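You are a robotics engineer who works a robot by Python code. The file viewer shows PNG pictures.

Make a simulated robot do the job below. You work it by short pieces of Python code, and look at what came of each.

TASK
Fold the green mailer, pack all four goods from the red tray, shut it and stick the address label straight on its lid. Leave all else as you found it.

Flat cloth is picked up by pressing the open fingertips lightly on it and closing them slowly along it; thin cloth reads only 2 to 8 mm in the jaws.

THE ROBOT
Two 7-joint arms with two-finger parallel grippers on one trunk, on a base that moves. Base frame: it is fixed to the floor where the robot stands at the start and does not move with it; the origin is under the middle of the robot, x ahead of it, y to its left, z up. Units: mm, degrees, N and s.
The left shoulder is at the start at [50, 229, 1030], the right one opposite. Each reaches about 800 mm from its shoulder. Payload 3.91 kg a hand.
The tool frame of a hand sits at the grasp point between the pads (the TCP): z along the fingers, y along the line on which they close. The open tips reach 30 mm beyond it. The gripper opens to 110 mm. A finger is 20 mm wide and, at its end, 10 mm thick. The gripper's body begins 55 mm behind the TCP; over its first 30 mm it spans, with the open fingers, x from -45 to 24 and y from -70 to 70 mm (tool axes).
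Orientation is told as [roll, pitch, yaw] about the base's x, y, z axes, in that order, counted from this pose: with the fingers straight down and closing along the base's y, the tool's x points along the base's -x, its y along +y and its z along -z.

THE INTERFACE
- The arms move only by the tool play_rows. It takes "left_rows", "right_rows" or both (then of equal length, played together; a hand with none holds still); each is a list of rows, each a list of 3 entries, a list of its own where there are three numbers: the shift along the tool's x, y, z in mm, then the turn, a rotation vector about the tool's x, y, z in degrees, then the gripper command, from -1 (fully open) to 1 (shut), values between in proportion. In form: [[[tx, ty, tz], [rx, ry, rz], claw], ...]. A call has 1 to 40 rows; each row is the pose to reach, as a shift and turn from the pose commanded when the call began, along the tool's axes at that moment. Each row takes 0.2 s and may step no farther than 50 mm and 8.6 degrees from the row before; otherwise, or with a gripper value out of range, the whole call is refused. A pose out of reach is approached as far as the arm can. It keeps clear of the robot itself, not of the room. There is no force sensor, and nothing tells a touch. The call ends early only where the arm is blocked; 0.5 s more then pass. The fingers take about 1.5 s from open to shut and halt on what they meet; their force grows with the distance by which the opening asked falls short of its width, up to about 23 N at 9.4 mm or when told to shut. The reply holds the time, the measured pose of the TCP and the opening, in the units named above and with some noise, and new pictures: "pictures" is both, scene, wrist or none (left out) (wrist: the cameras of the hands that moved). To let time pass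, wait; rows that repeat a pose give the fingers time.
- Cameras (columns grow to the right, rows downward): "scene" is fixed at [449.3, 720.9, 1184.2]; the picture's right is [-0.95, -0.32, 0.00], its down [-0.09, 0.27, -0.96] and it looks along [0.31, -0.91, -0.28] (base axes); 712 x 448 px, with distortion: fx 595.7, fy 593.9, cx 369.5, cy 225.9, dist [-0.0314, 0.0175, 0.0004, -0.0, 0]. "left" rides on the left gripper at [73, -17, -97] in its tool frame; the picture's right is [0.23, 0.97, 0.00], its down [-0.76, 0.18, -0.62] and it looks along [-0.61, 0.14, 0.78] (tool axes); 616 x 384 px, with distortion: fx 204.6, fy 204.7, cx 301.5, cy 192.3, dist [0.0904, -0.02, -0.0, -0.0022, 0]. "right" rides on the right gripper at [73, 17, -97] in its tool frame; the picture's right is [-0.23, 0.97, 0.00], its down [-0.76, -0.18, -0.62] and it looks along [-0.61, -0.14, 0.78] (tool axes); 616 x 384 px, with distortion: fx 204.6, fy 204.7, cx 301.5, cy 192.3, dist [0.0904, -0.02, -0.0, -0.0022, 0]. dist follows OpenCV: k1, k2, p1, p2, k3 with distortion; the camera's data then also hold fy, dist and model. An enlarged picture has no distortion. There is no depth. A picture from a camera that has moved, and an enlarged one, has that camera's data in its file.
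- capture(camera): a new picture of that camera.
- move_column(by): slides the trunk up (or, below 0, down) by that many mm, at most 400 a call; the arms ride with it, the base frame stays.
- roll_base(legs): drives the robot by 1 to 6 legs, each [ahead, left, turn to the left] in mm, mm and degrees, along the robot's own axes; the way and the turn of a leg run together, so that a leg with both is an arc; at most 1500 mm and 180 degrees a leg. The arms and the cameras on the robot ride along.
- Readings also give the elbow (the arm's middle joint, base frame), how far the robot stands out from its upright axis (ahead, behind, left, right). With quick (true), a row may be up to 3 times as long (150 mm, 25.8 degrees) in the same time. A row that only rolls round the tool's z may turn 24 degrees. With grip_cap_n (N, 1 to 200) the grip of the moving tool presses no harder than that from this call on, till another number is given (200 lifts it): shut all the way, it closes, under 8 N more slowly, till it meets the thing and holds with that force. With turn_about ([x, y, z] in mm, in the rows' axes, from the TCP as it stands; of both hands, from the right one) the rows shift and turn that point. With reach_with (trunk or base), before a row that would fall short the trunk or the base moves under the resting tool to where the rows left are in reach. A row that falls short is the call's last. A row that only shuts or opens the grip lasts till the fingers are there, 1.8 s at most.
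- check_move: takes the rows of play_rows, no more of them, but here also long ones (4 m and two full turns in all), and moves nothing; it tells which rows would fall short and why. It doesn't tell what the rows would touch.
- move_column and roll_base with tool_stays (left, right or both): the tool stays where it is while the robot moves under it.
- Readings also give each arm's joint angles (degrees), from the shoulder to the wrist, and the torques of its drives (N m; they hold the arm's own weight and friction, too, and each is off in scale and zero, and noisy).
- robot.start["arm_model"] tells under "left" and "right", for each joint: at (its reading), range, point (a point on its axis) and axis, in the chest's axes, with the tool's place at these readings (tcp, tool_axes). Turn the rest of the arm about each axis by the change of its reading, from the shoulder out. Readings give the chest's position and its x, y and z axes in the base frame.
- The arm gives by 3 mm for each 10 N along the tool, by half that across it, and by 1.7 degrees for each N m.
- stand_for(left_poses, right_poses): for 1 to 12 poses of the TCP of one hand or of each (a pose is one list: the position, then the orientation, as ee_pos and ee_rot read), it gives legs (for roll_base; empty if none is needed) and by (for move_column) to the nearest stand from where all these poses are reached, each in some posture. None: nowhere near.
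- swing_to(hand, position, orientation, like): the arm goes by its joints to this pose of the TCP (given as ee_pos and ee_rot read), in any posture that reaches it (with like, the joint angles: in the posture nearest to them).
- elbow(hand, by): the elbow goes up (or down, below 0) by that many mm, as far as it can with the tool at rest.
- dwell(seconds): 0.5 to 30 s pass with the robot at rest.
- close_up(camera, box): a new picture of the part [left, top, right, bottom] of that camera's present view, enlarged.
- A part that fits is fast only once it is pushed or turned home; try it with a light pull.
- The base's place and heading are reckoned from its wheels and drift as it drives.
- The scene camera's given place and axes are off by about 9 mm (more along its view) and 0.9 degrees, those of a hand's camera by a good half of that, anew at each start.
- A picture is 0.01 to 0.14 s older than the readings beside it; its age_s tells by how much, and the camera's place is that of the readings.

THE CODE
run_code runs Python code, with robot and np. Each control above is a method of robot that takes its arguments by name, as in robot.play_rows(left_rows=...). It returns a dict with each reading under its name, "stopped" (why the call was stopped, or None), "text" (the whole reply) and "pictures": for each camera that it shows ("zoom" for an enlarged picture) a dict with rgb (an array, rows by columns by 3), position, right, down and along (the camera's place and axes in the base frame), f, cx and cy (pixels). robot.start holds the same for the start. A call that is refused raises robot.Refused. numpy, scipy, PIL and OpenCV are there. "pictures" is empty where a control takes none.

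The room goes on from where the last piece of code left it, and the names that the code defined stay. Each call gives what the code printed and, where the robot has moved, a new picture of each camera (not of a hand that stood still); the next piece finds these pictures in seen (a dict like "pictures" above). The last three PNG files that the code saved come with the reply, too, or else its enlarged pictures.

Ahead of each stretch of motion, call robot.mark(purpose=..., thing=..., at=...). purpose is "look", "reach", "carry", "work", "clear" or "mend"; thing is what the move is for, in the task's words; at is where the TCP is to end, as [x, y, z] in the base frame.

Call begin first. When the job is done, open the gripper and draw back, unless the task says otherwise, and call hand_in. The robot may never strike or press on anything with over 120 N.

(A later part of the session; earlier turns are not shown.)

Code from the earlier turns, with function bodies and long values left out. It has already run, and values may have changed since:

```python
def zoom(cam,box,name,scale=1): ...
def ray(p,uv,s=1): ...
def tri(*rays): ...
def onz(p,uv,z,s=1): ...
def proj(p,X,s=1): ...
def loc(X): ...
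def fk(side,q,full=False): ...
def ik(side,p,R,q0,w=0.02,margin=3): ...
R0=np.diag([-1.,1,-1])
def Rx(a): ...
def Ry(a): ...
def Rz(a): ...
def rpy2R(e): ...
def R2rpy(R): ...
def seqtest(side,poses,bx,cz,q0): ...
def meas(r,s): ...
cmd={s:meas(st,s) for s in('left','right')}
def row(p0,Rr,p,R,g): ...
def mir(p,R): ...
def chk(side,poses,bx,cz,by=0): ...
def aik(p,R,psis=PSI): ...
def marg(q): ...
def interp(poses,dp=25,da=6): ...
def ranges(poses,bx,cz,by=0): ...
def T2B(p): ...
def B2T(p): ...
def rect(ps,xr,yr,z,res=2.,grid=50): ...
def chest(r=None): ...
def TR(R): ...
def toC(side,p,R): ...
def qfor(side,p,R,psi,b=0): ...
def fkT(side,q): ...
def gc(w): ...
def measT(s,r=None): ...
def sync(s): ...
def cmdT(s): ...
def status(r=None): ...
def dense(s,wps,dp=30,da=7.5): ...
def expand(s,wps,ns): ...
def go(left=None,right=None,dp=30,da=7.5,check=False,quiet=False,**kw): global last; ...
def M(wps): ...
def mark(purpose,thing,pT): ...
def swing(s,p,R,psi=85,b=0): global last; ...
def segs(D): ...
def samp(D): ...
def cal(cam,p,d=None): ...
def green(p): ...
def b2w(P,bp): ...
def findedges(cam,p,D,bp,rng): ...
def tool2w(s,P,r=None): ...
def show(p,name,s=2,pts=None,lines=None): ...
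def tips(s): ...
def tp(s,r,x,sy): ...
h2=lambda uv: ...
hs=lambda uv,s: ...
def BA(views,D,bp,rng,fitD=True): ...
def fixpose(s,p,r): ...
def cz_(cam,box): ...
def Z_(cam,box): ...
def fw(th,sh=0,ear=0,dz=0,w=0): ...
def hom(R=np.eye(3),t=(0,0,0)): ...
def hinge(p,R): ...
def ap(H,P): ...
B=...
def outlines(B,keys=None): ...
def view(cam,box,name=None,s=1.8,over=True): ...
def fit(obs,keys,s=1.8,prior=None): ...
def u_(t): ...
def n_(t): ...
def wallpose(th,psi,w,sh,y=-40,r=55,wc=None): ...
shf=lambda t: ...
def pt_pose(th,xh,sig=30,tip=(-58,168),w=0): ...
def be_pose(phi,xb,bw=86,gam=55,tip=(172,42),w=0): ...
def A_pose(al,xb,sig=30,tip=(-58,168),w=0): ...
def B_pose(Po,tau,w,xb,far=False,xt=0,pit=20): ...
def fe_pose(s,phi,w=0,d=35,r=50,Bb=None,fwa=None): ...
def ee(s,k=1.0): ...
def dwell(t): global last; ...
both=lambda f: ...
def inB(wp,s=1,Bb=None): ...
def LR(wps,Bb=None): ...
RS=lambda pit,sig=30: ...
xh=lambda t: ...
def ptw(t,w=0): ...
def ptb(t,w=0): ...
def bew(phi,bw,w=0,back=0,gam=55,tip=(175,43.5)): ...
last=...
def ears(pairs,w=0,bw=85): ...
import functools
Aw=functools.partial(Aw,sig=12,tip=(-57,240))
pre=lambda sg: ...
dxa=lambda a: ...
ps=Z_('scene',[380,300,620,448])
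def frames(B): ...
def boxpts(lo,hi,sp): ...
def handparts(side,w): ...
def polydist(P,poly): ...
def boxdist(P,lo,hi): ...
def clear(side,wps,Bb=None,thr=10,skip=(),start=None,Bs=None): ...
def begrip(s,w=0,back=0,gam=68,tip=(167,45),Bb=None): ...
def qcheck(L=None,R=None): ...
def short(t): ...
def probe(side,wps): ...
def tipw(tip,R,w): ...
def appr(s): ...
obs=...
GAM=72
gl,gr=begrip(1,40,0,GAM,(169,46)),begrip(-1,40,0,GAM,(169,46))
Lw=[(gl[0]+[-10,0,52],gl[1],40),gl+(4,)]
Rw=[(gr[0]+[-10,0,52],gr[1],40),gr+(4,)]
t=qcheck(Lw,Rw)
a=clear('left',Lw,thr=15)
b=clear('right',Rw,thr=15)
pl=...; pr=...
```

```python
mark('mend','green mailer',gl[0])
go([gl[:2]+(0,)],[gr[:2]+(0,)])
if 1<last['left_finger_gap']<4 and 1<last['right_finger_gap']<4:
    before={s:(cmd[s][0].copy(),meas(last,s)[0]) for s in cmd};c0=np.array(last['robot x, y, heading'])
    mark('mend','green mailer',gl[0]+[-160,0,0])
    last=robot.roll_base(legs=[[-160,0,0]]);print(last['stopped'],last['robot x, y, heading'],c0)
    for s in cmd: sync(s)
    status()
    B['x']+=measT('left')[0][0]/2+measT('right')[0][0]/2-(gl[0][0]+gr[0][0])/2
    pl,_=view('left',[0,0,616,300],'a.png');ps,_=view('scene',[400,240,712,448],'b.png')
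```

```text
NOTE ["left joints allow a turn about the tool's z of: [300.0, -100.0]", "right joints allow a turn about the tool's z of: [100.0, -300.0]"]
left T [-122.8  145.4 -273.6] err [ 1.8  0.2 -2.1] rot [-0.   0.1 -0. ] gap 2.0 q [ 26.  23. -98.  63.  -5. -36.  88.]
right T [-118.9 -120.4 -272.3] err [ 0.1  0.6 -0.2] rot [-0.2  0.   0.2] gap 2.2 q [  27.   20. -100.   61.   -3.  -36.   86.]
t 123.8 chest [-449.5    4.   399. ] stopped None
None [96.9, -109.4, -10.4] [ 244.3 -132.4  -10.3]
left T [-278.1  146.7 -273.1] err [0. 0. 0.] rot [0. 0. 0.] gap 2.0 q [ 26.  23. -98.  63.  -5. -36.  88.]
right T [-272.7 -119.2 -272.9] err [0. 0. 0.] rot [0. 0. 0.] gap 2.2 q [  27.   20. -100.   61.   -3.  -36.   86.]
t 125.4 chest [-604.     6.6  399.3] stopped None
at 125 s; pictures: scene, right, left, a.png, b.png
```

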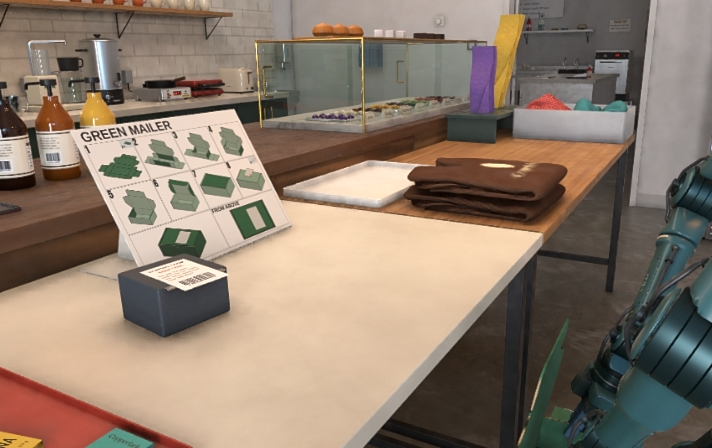

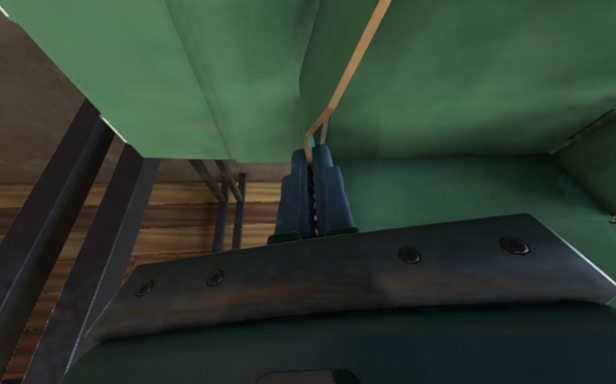

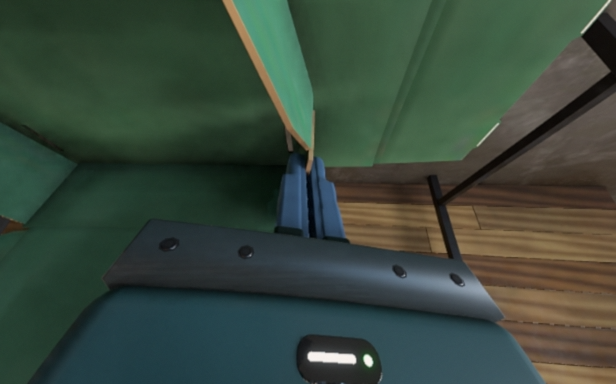

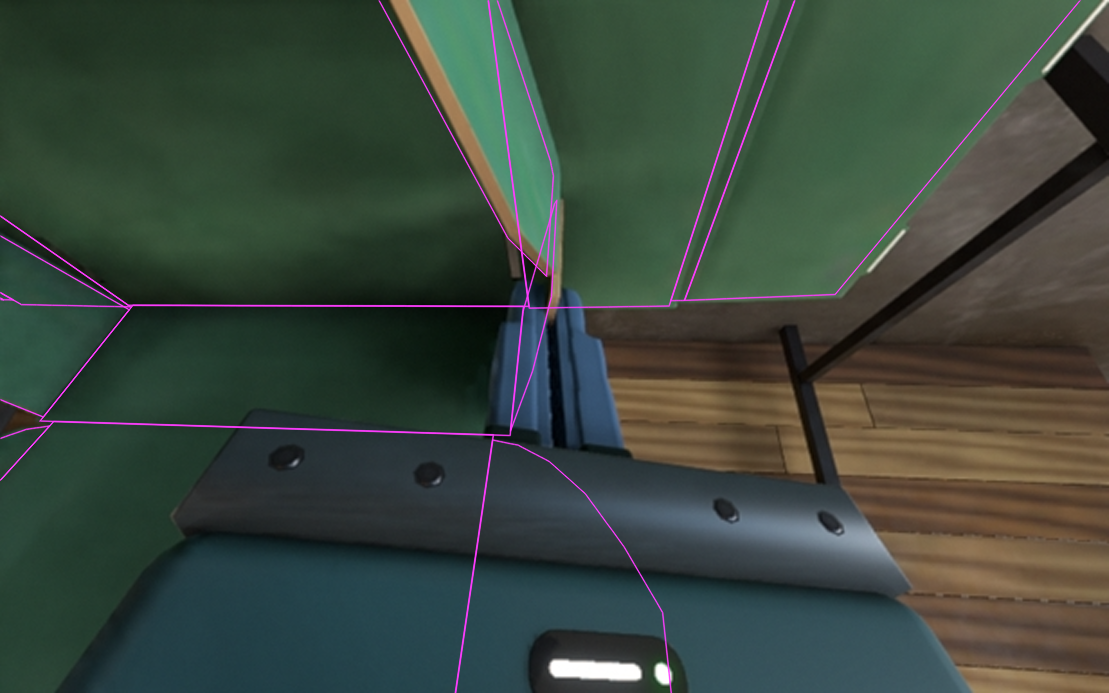

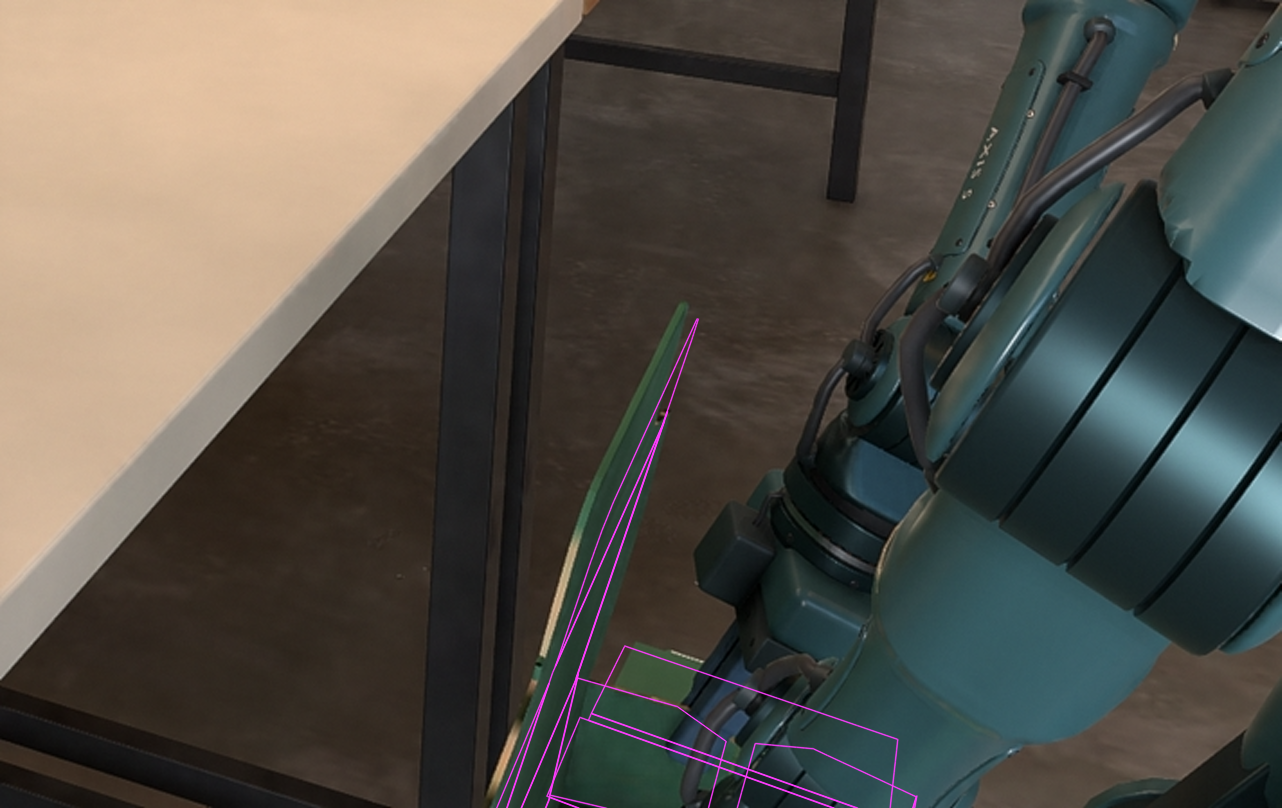

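```python
H0=frames(B)['bw'];REL={s:np.linalg.inv(H0)@hom(cmdT(s)[1],cmdT(s)[0]) for s in cmd}
def carry(xh_,zh,ang,y=8,yaw=0,w=0):
    Bb=dict(B);Bb.update(x=xh_-76.5,y=y,z=zh-1.5,yaw=yaw,pitch=0,roll=0,bw=ang);H=frames(Bb)['bw']
    return [((H@REL[s])[:3,3],(H@REL[s])[:3,:3],w) for s in('left','right')]
def cw(L): W=[carry(*a) for a in L];return [w[0] for w in W],[w[1] for w in W]
up=[(-195,-250,97,12,1),(-175,-110,97,10,.5),(-168,0,95,8),(-160,115,88,7)]
fwd=[(-80,125,82,7),(10,100,80,7),(10,40,80,7),(0,2,85,7)]
t=qcheck(*cw(up+fwd));print(short(t))
if 'short' not in t:
    mark('mend','green mailer',cw(up)[0][-1][0]);go(*cw(up),dp=42)
    B.update(x=-160-76.5,y=7,z=113.5,yaw=0,roll=0,pitch=-25,bw=63,lid=0,oL=-3,oR=-3)
    pl,_=view('left',[0,0,616,300],'a.png');ps,_=view('scene',[380,20,712,400],'b.png')
```

```text
ok
NOTE ["left joints allow a turn about the tool's z of: [240.0, -120.0]", "right joints allow a turn about the tool's z of: [120.0, -240.0]"]
left T [-220.1  141.2  191.5] err [-3.8 -1.2  1.6] rot [-0.1  0.2  0.2] gap 2.0 q [ 73.  48. -76. 130.  67. -90.  64.]
right T [-221.7 -123.9  193.7] err [-4.8 -0.4  2.9] rot [-0.1  0.1 -0.1] gap 2.2 q [ 73.  45. -76. 129.  67. -92.  66.]
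t 128.5 chest [-604.5    6.7  398.8] stopped None
at 128 s; pictures: scene, right, left, a.png, b.png
```

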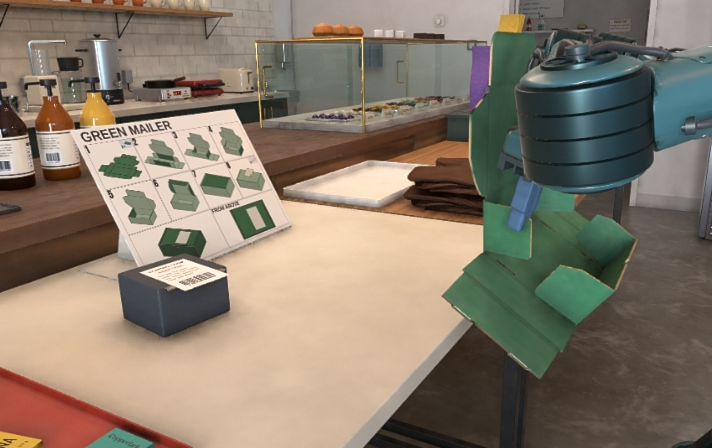

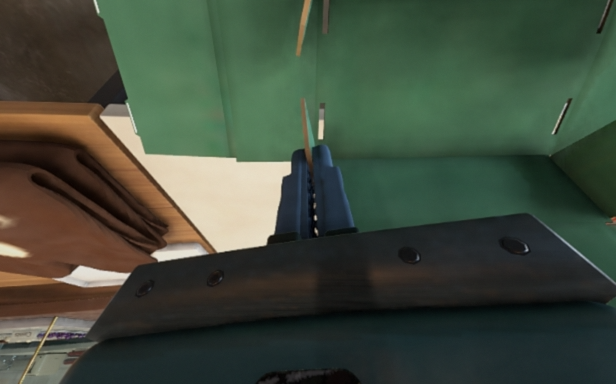

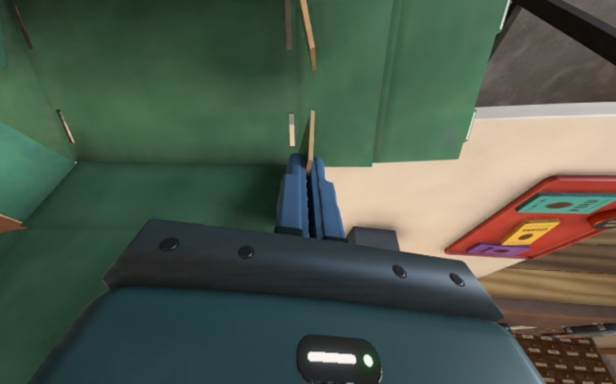

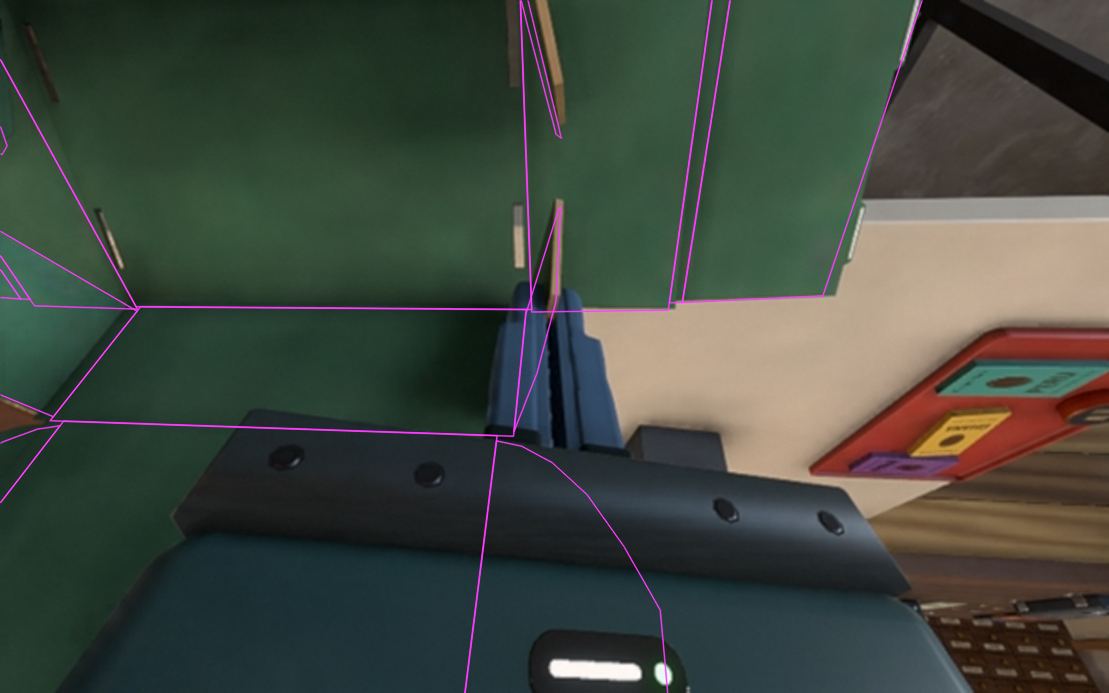

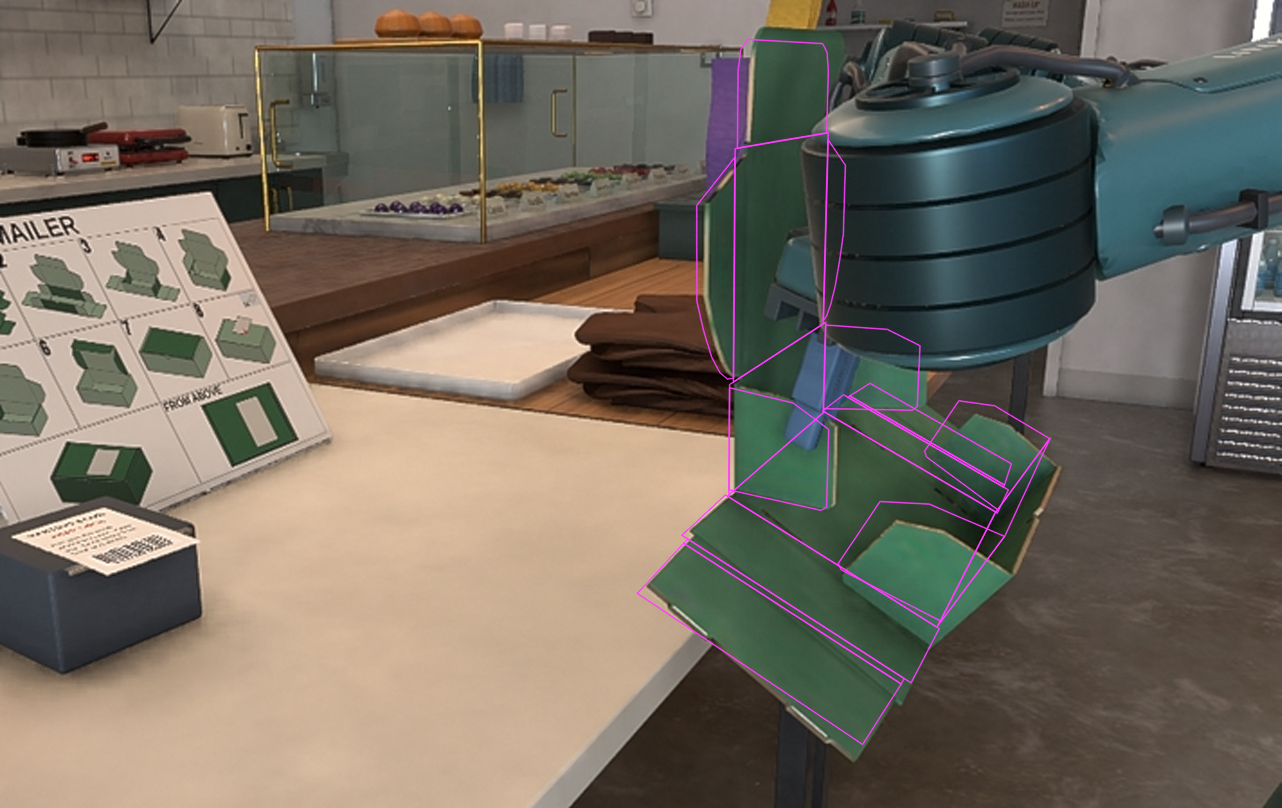

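```python
ee('left',.7);ee('right',.7)
fwd=[(-70,122,82,6),(28,95,80,6),(36,55,80,6),(32,20,83,6),(24,2,87,6),(-3,1.5,89,6)]
t=qcheck(*cw(fwd));print(short(t))
if 'short' not in t:
    mark('mend','green mailer',cw(fwd)[0][-1][0]);go(*cw(fwd),dp=34)
    B.update(x=-79.5,y=6,z=0,yaw=0,roll=0,pitch=0,bw=89,lid=1,oL=0,oR=0,wL=0,wR=0)
    pl,_=view('left',[0,0,616,300],'a.png');pr,_=view('right',[0,0,616,300],'c.png');ps,_=view('scene',[300,120,600,400],'b.png')
```

```text
ok
NOTE ["left joints allow a turn about the tool's z of: [220.0, -190.0]", "right joints allow a turn about the tool's z of: [190.0, -220.0]"]
left T [-60.3 138.3  74.1] err [ 0.3 -3.2 -1.3] rot [-0. -0.  0.] gap 2.0 q [ 67.  33. -82.  88.  60. -71.  41.]
right T [ -60.2 -126.9   75.9] err [ 1.  -2.4 -0.4] rot [-0.  -0.4 -0.3] gap 2.2 q [ 66.  32. -81.  86.  59. -72.  42.]
t 132.5 chest [-605.9    5.7  398.5] stopped None
at 133 s; pictures: scene, right, left, a.png, c.png, b.png
```

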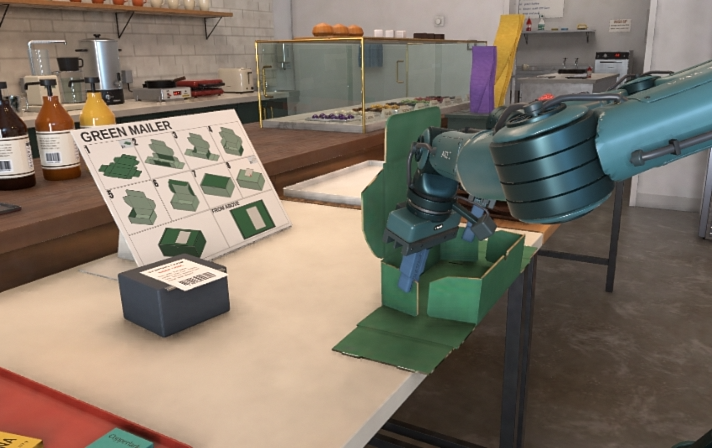

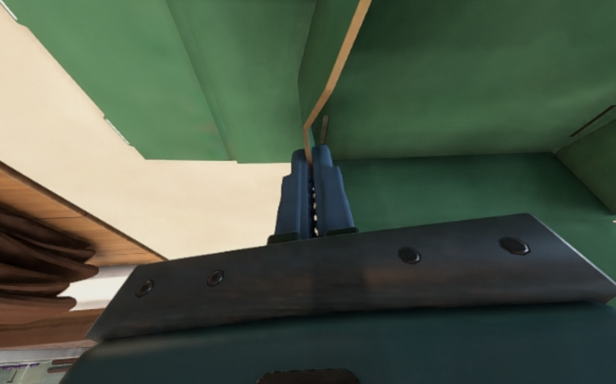

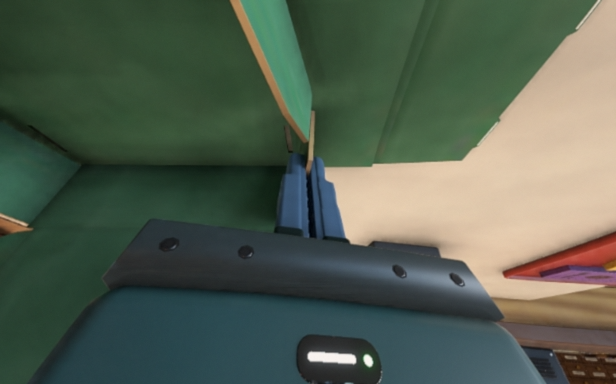

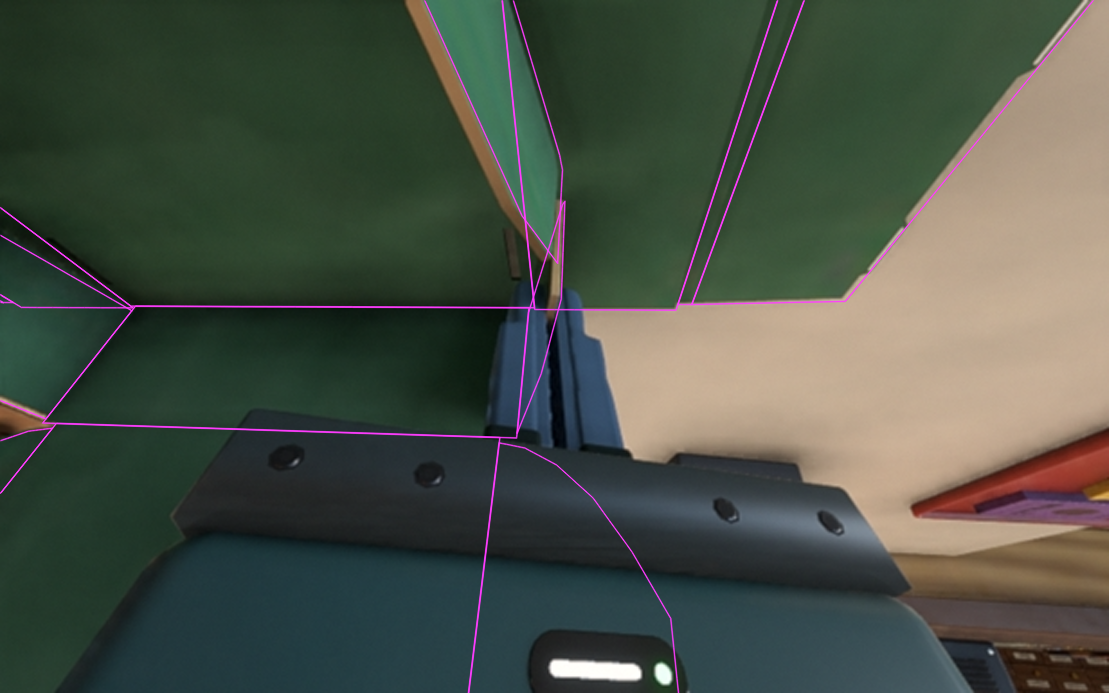

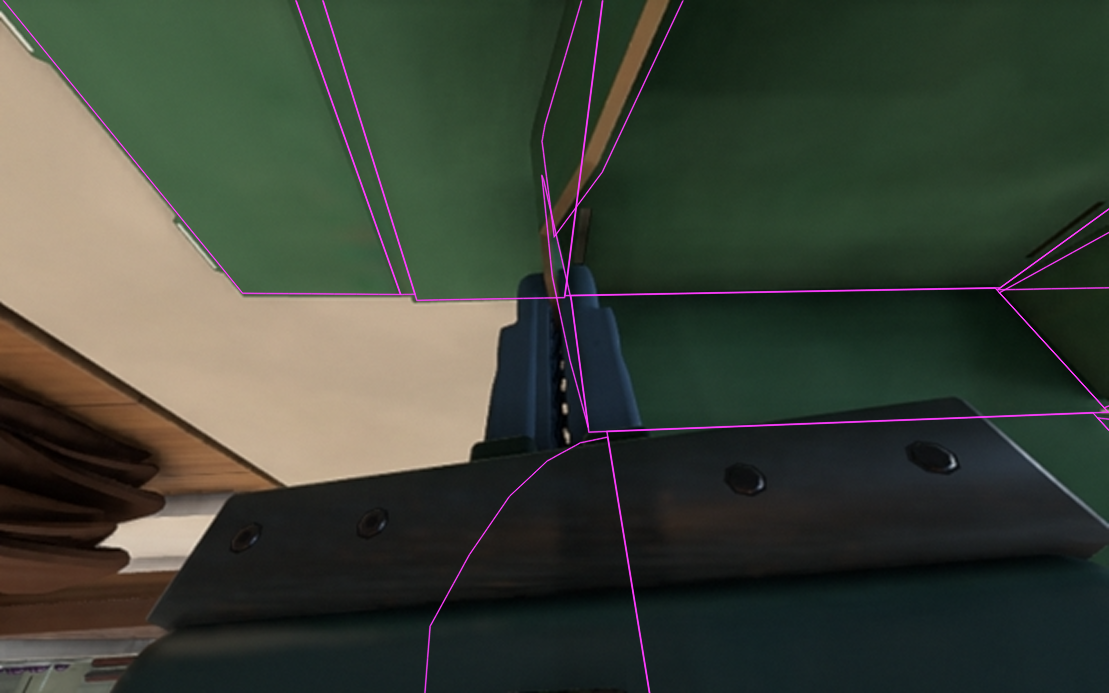

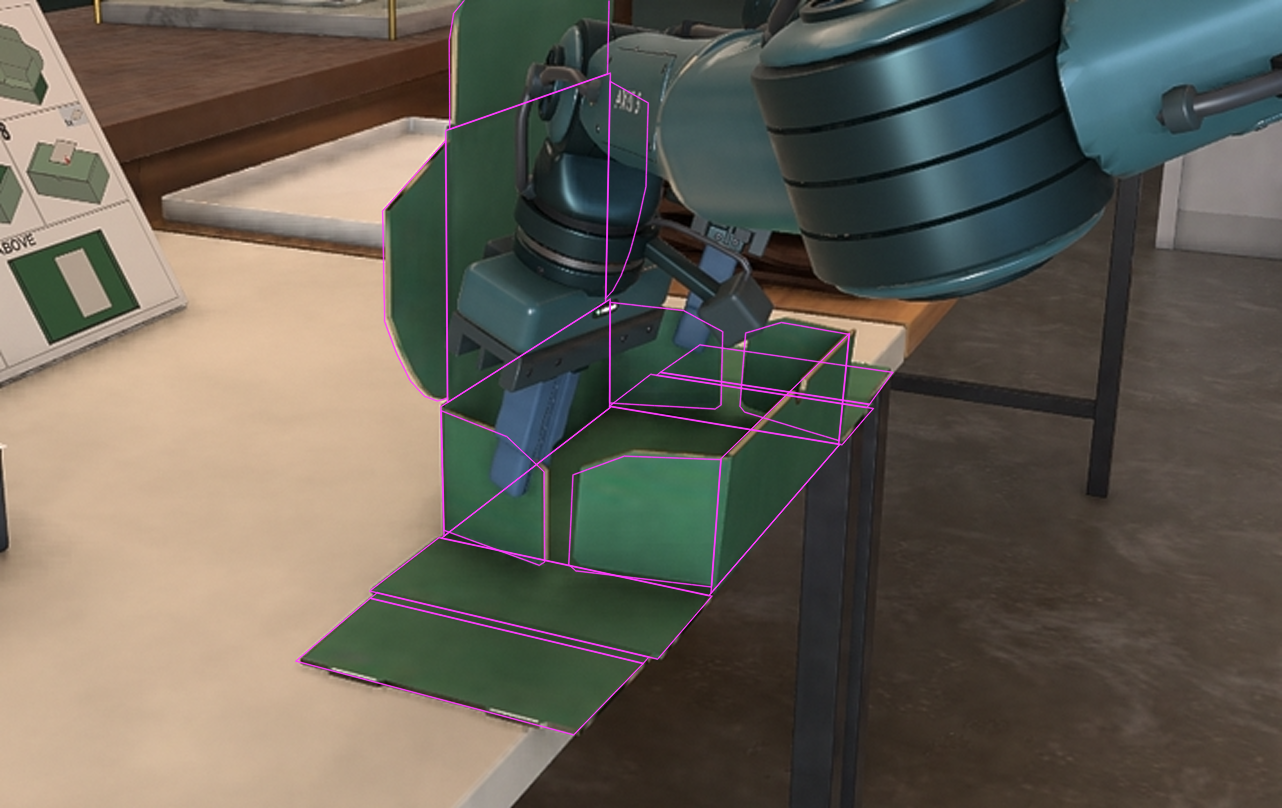

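```python
Lw=[cmdT('left')+(40,)];Rw=[cmdT('right')+(40,)]
for W_ in(Lw,Rw):
    p,R,_=W_[0];W_.append((p+[-8,0,62],R,40))
mark('clear','green mailer',Lw[-1][0]);go(Lw,Rw)
B.update(bw=68,y=5,fw=86.5)
pl,_=view('left',[100,0,520,260],'a.png');pr,_=view('right',[96,0,516,260],'c.png');ps,_=view('scene',[280,120,580,400],'b.png')
```

```text
NOTE ["left joints allow a turn about the tool's z of: [220.0, -190.0]", "right joints allow a turn about the tool's z of: [190.0, -220.0]"]
left T [-65.5 140.4 135.4] err [ 3.2 -1.  -2. ] rot [-0. -0.  0.] gap 39.9 q [ 71.  35. -79.  93.  64. -78.  42.]
right T [ -68.2 -126.   137.9] err [ 1.  -1.5 -0.4] rot [-0.  -0.4 -0.3] gap 40.2 q [ 72.  34. -79.  93.  63. -79.  44.]
t 135.1 chest [-605.6    5.8  399. ] stopped None
at 135 s; pictures: scene, right, left, a.png, c.png, b.png
```

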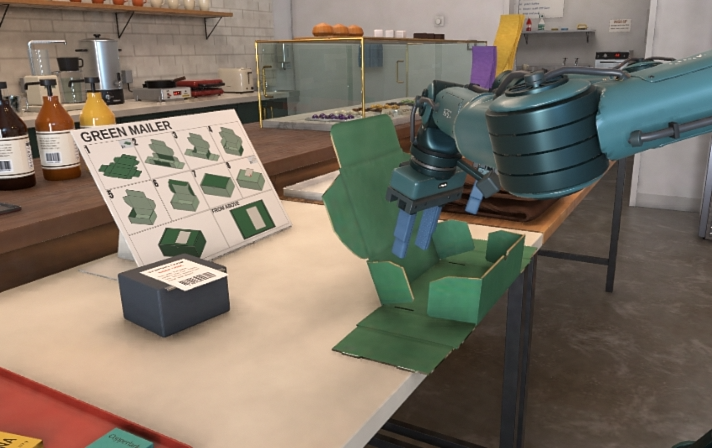

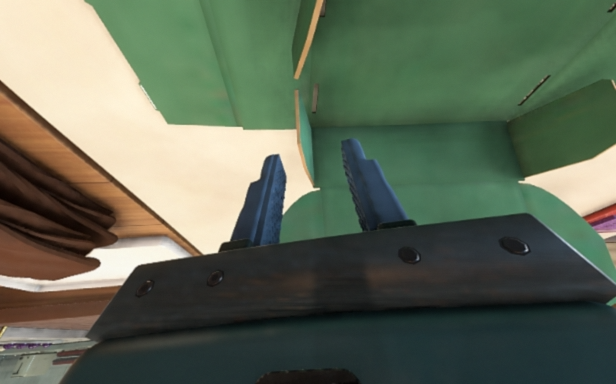

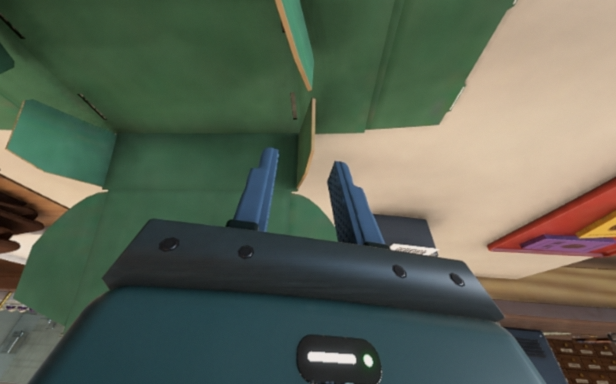

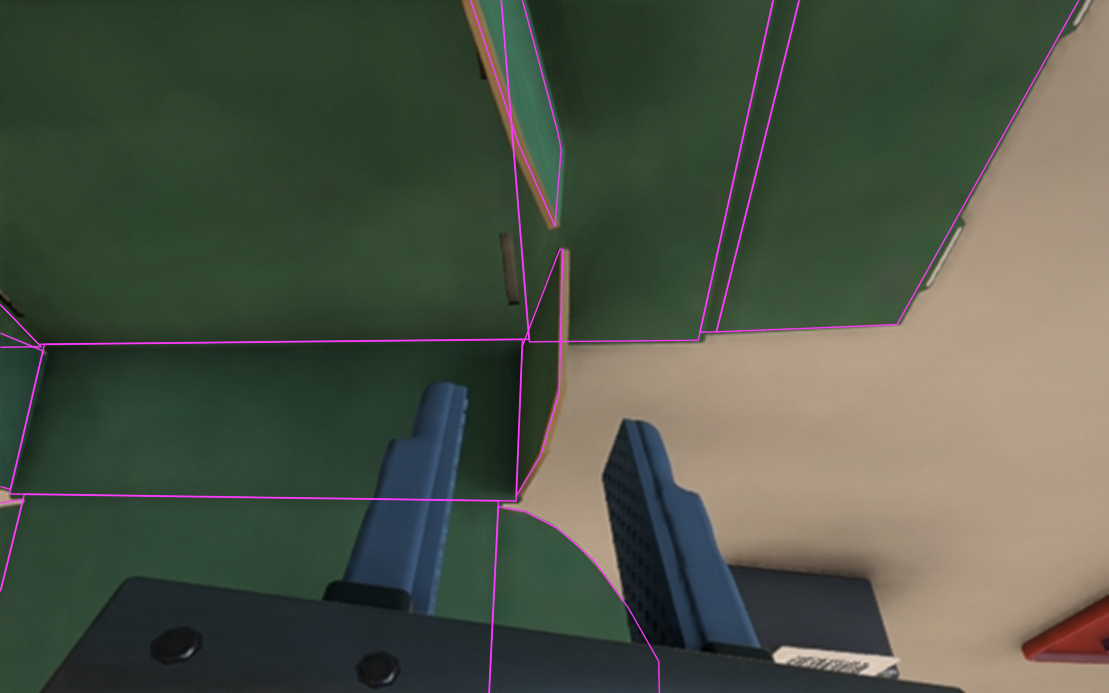

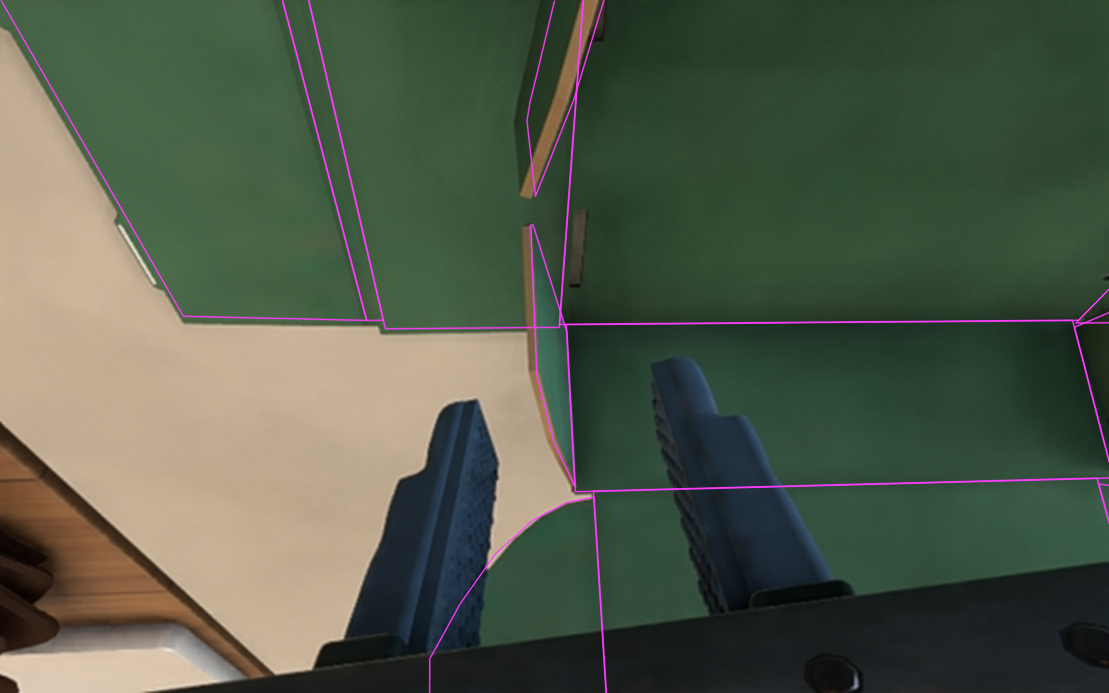

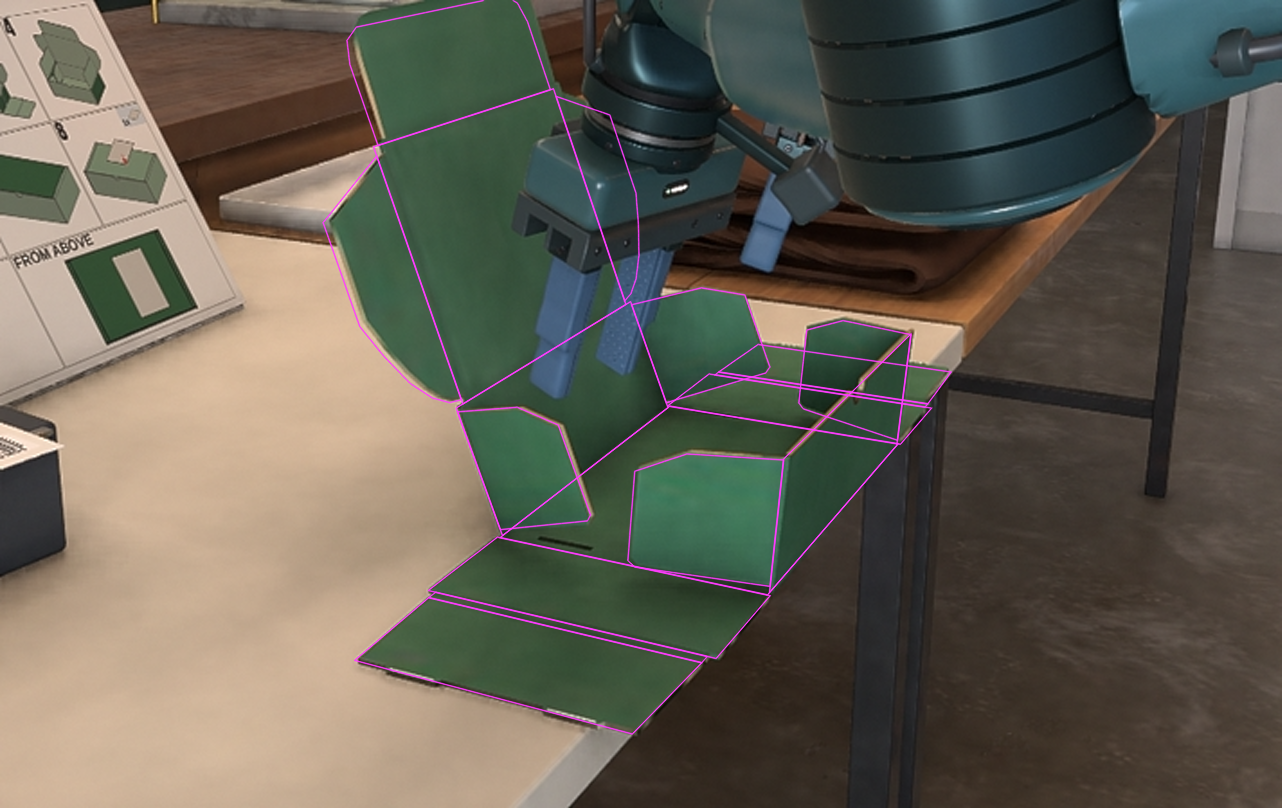

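```python
B.update(bw=68.5,lid=1.5,y=4.5,x=-79.5,feL=75,feR=73,beL=73,beR=74)
Aw=functools.partial(Aw,sig=10,tip=(-58,240))
w=[((-35,215,125),Rz(-22)@Ry(-30)@Rz(-25)@R0,36),((-95,250,88),RS(48,20),32),((-128,252,40),RS(72,14),28),Aw(0,0,28,34,dz=2)]
Lw,Rw=LR(w)
ee('left',.5);ee('right',.5)
a=clear('left',Lw,thr=14);b=clear('right',Rw,thr=14)
dxa=lambda a:float(np.interp(a,[0,12,40,54,88],[0,0,40,56,70]))
t=qcheck(*LR(w+[Aw(0,0,28)]+[Aw(x,0,dx=dxa(x)) for x in(12,26,40,54,70,88)]));print(short(t))
if 'short' not in t and min([v[0] for v in list(a.values())+list(b.values())]+[99])>8:
    mark('reach','green mailer, side walls',inB(Aw(0,0))[0]);go(Lw,Rw)
    pl,_=view('left',[200,0,500,240]);pr,_=view('right',[110,0,410,240]);ps,_=view('scene',[300,200,560,420])
    edge=T2B([[-132,-380,0],[-132,400,0]]);edge2=T2B([[-132,-380,-25],[-132,400,-25]])
    for p,n in((pl,'a.png'),(pr,'b.png'),(ps,'c.png')): show(p,n,1.8,lines=outlines(B,['floor','oL','oR','s2L','s2R','feL','feR','fw','beL','beR'])+[edge,edge2])
```

```text
left clear: {}
right clear: {}
ok
NOTE ["left joints allow a turn about the tool's z of: [220.0, -120.0]", "right joints allow a turn about the tool's z of: [120.0, -220.0]"]
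left T [-200.5  254.6    2.1] err [ 0.  -1.  -1.4] rot [-0.1 -0.3  0.1] gap 28.2 q [ 23.  55. -90.  98. -82. -67.  48.]
right T [-198.9 -243.9    3. ] err [ 1.6  2.7 -0.5] rot [ 0.2 -0.3 -0.4] gap 28.0 q [ 22.  54. -88.  97. -82. -65.  48.]
t 139.8 chest [-605.7    5.9  398. ] stopped None
at 140 s; pictures: scene, right, left, a.png, b.png, c.png
```

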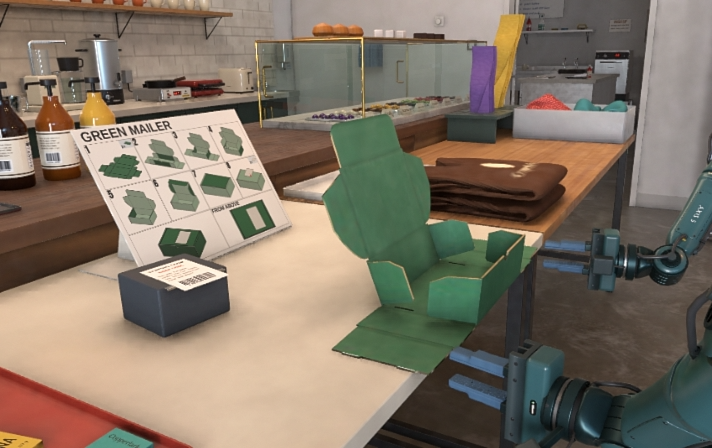

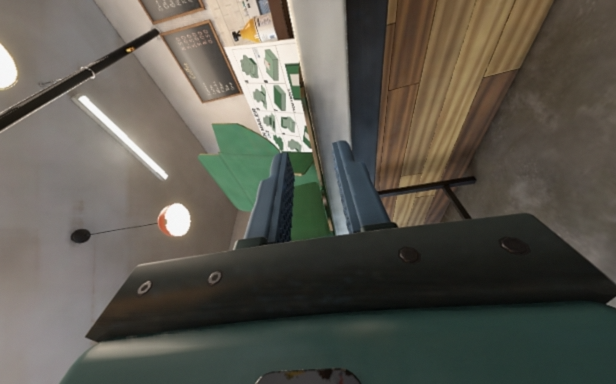

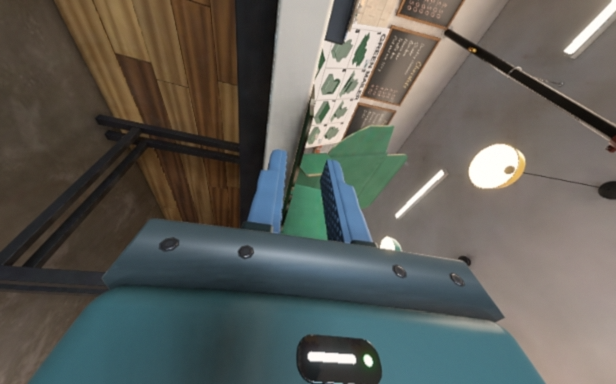

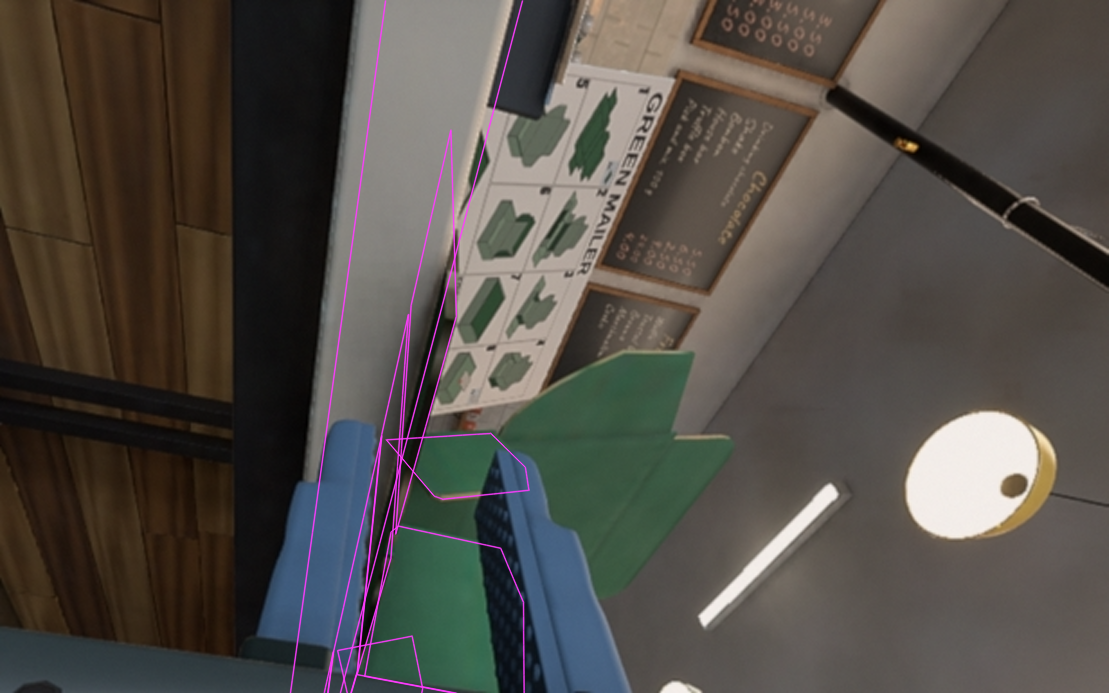

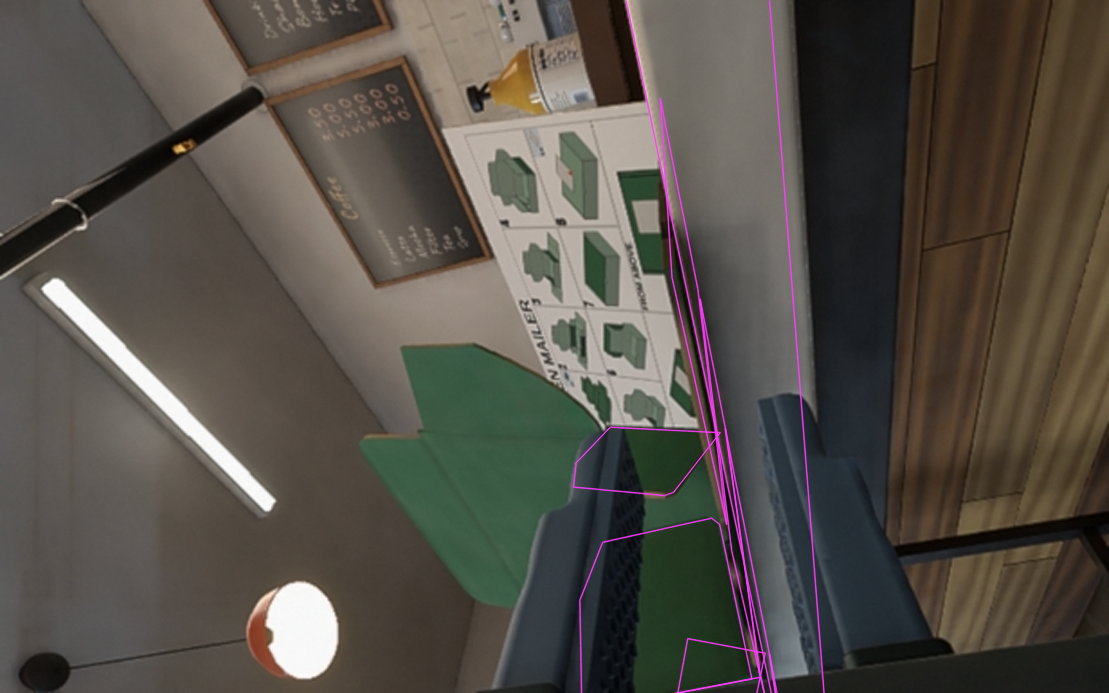

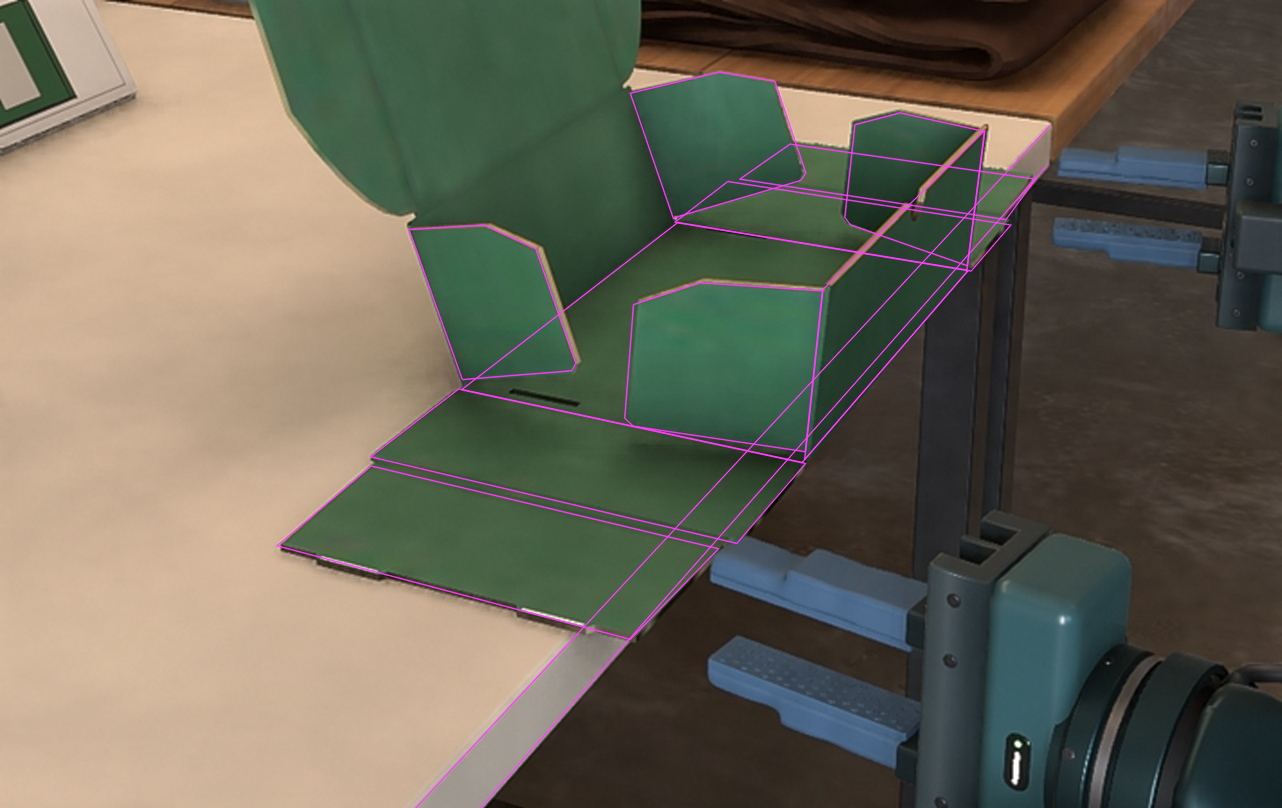

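```python
ee('left',.5);ee('right',.6)
w1=[Aw(0,0,28)+(3,),Aw(0,0,0)]
mark('work','green mailer, side walls',inB(Aw(88,0,dx=70))[0])
go(*LR(w1))
if 1<last['left_finger_gap']<4 and 1<last['right_finger_gap']<4:
    go(*LR([Aw(x,0,dx=dxa(x)) for x in np.linspace(0,60,11)[1:]]))
    BA0=dict(B);Bv=dict(B);Bv.update(x=B['x']+dxa(60),oL=60,oR=60,feL=86,feR=86)
    for cam,box,n in(('left',[130,0,500,240],'a.png'),('right',[110,0,480,240],'b.png'),('scene',[270,150,560,390],'c.png')): show(Z_(cam,box),n,1.8,lines=outlines(Bv))
```

```text
NOTE ["left joints allow a turn about the tool's z of: [220.0, -120.0]", "right joints allow a turn about the tool's z of: [120.0, -220.0]"]
left T [-165.8  249.4    2.6] err [ 1.2 -0.3  1.1] rot [-0.1 -0.3  0.1] gap 2.0 q [ 26.  52. -88.  94. -80. -63.  48.]
right T [-164.5 -241.9    2.2] err [ 2.5 -1.2  0.7] rot [ 0.3 -0.4 -0.3] gap 2.0 q [ 26.  52. -88.  93. -80. -62.  49.]
t 141.4 chest [-605.9    5.9  398.5] stopped None
NOTE ["left joints allow a turn about the tool's z of: [160.0, -330.0]", "right joints allow a turn about the tool's z of: [330.0, -160.0]"]
left T [-109.   190.3  110. ] err [-0.4  3.2  0.1] rot [0.2 0.2 0.2] gap 2.0 q [ 45.  51. -90. 114. -41. -64. -43.]
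right T [-108.  -179.2  109.7] err [ 0.6 -1.1 -0.2] rot [-0.4 -0.4 -0.3] gap 2.0 q [ 44.  50. -88. 113. -42. -63. -44.]
t 144.0 chest [-605.6    5.8  398.8] stopped None
at 144 s; pictures: scene, right, left, a.png, b.png, c.png
```

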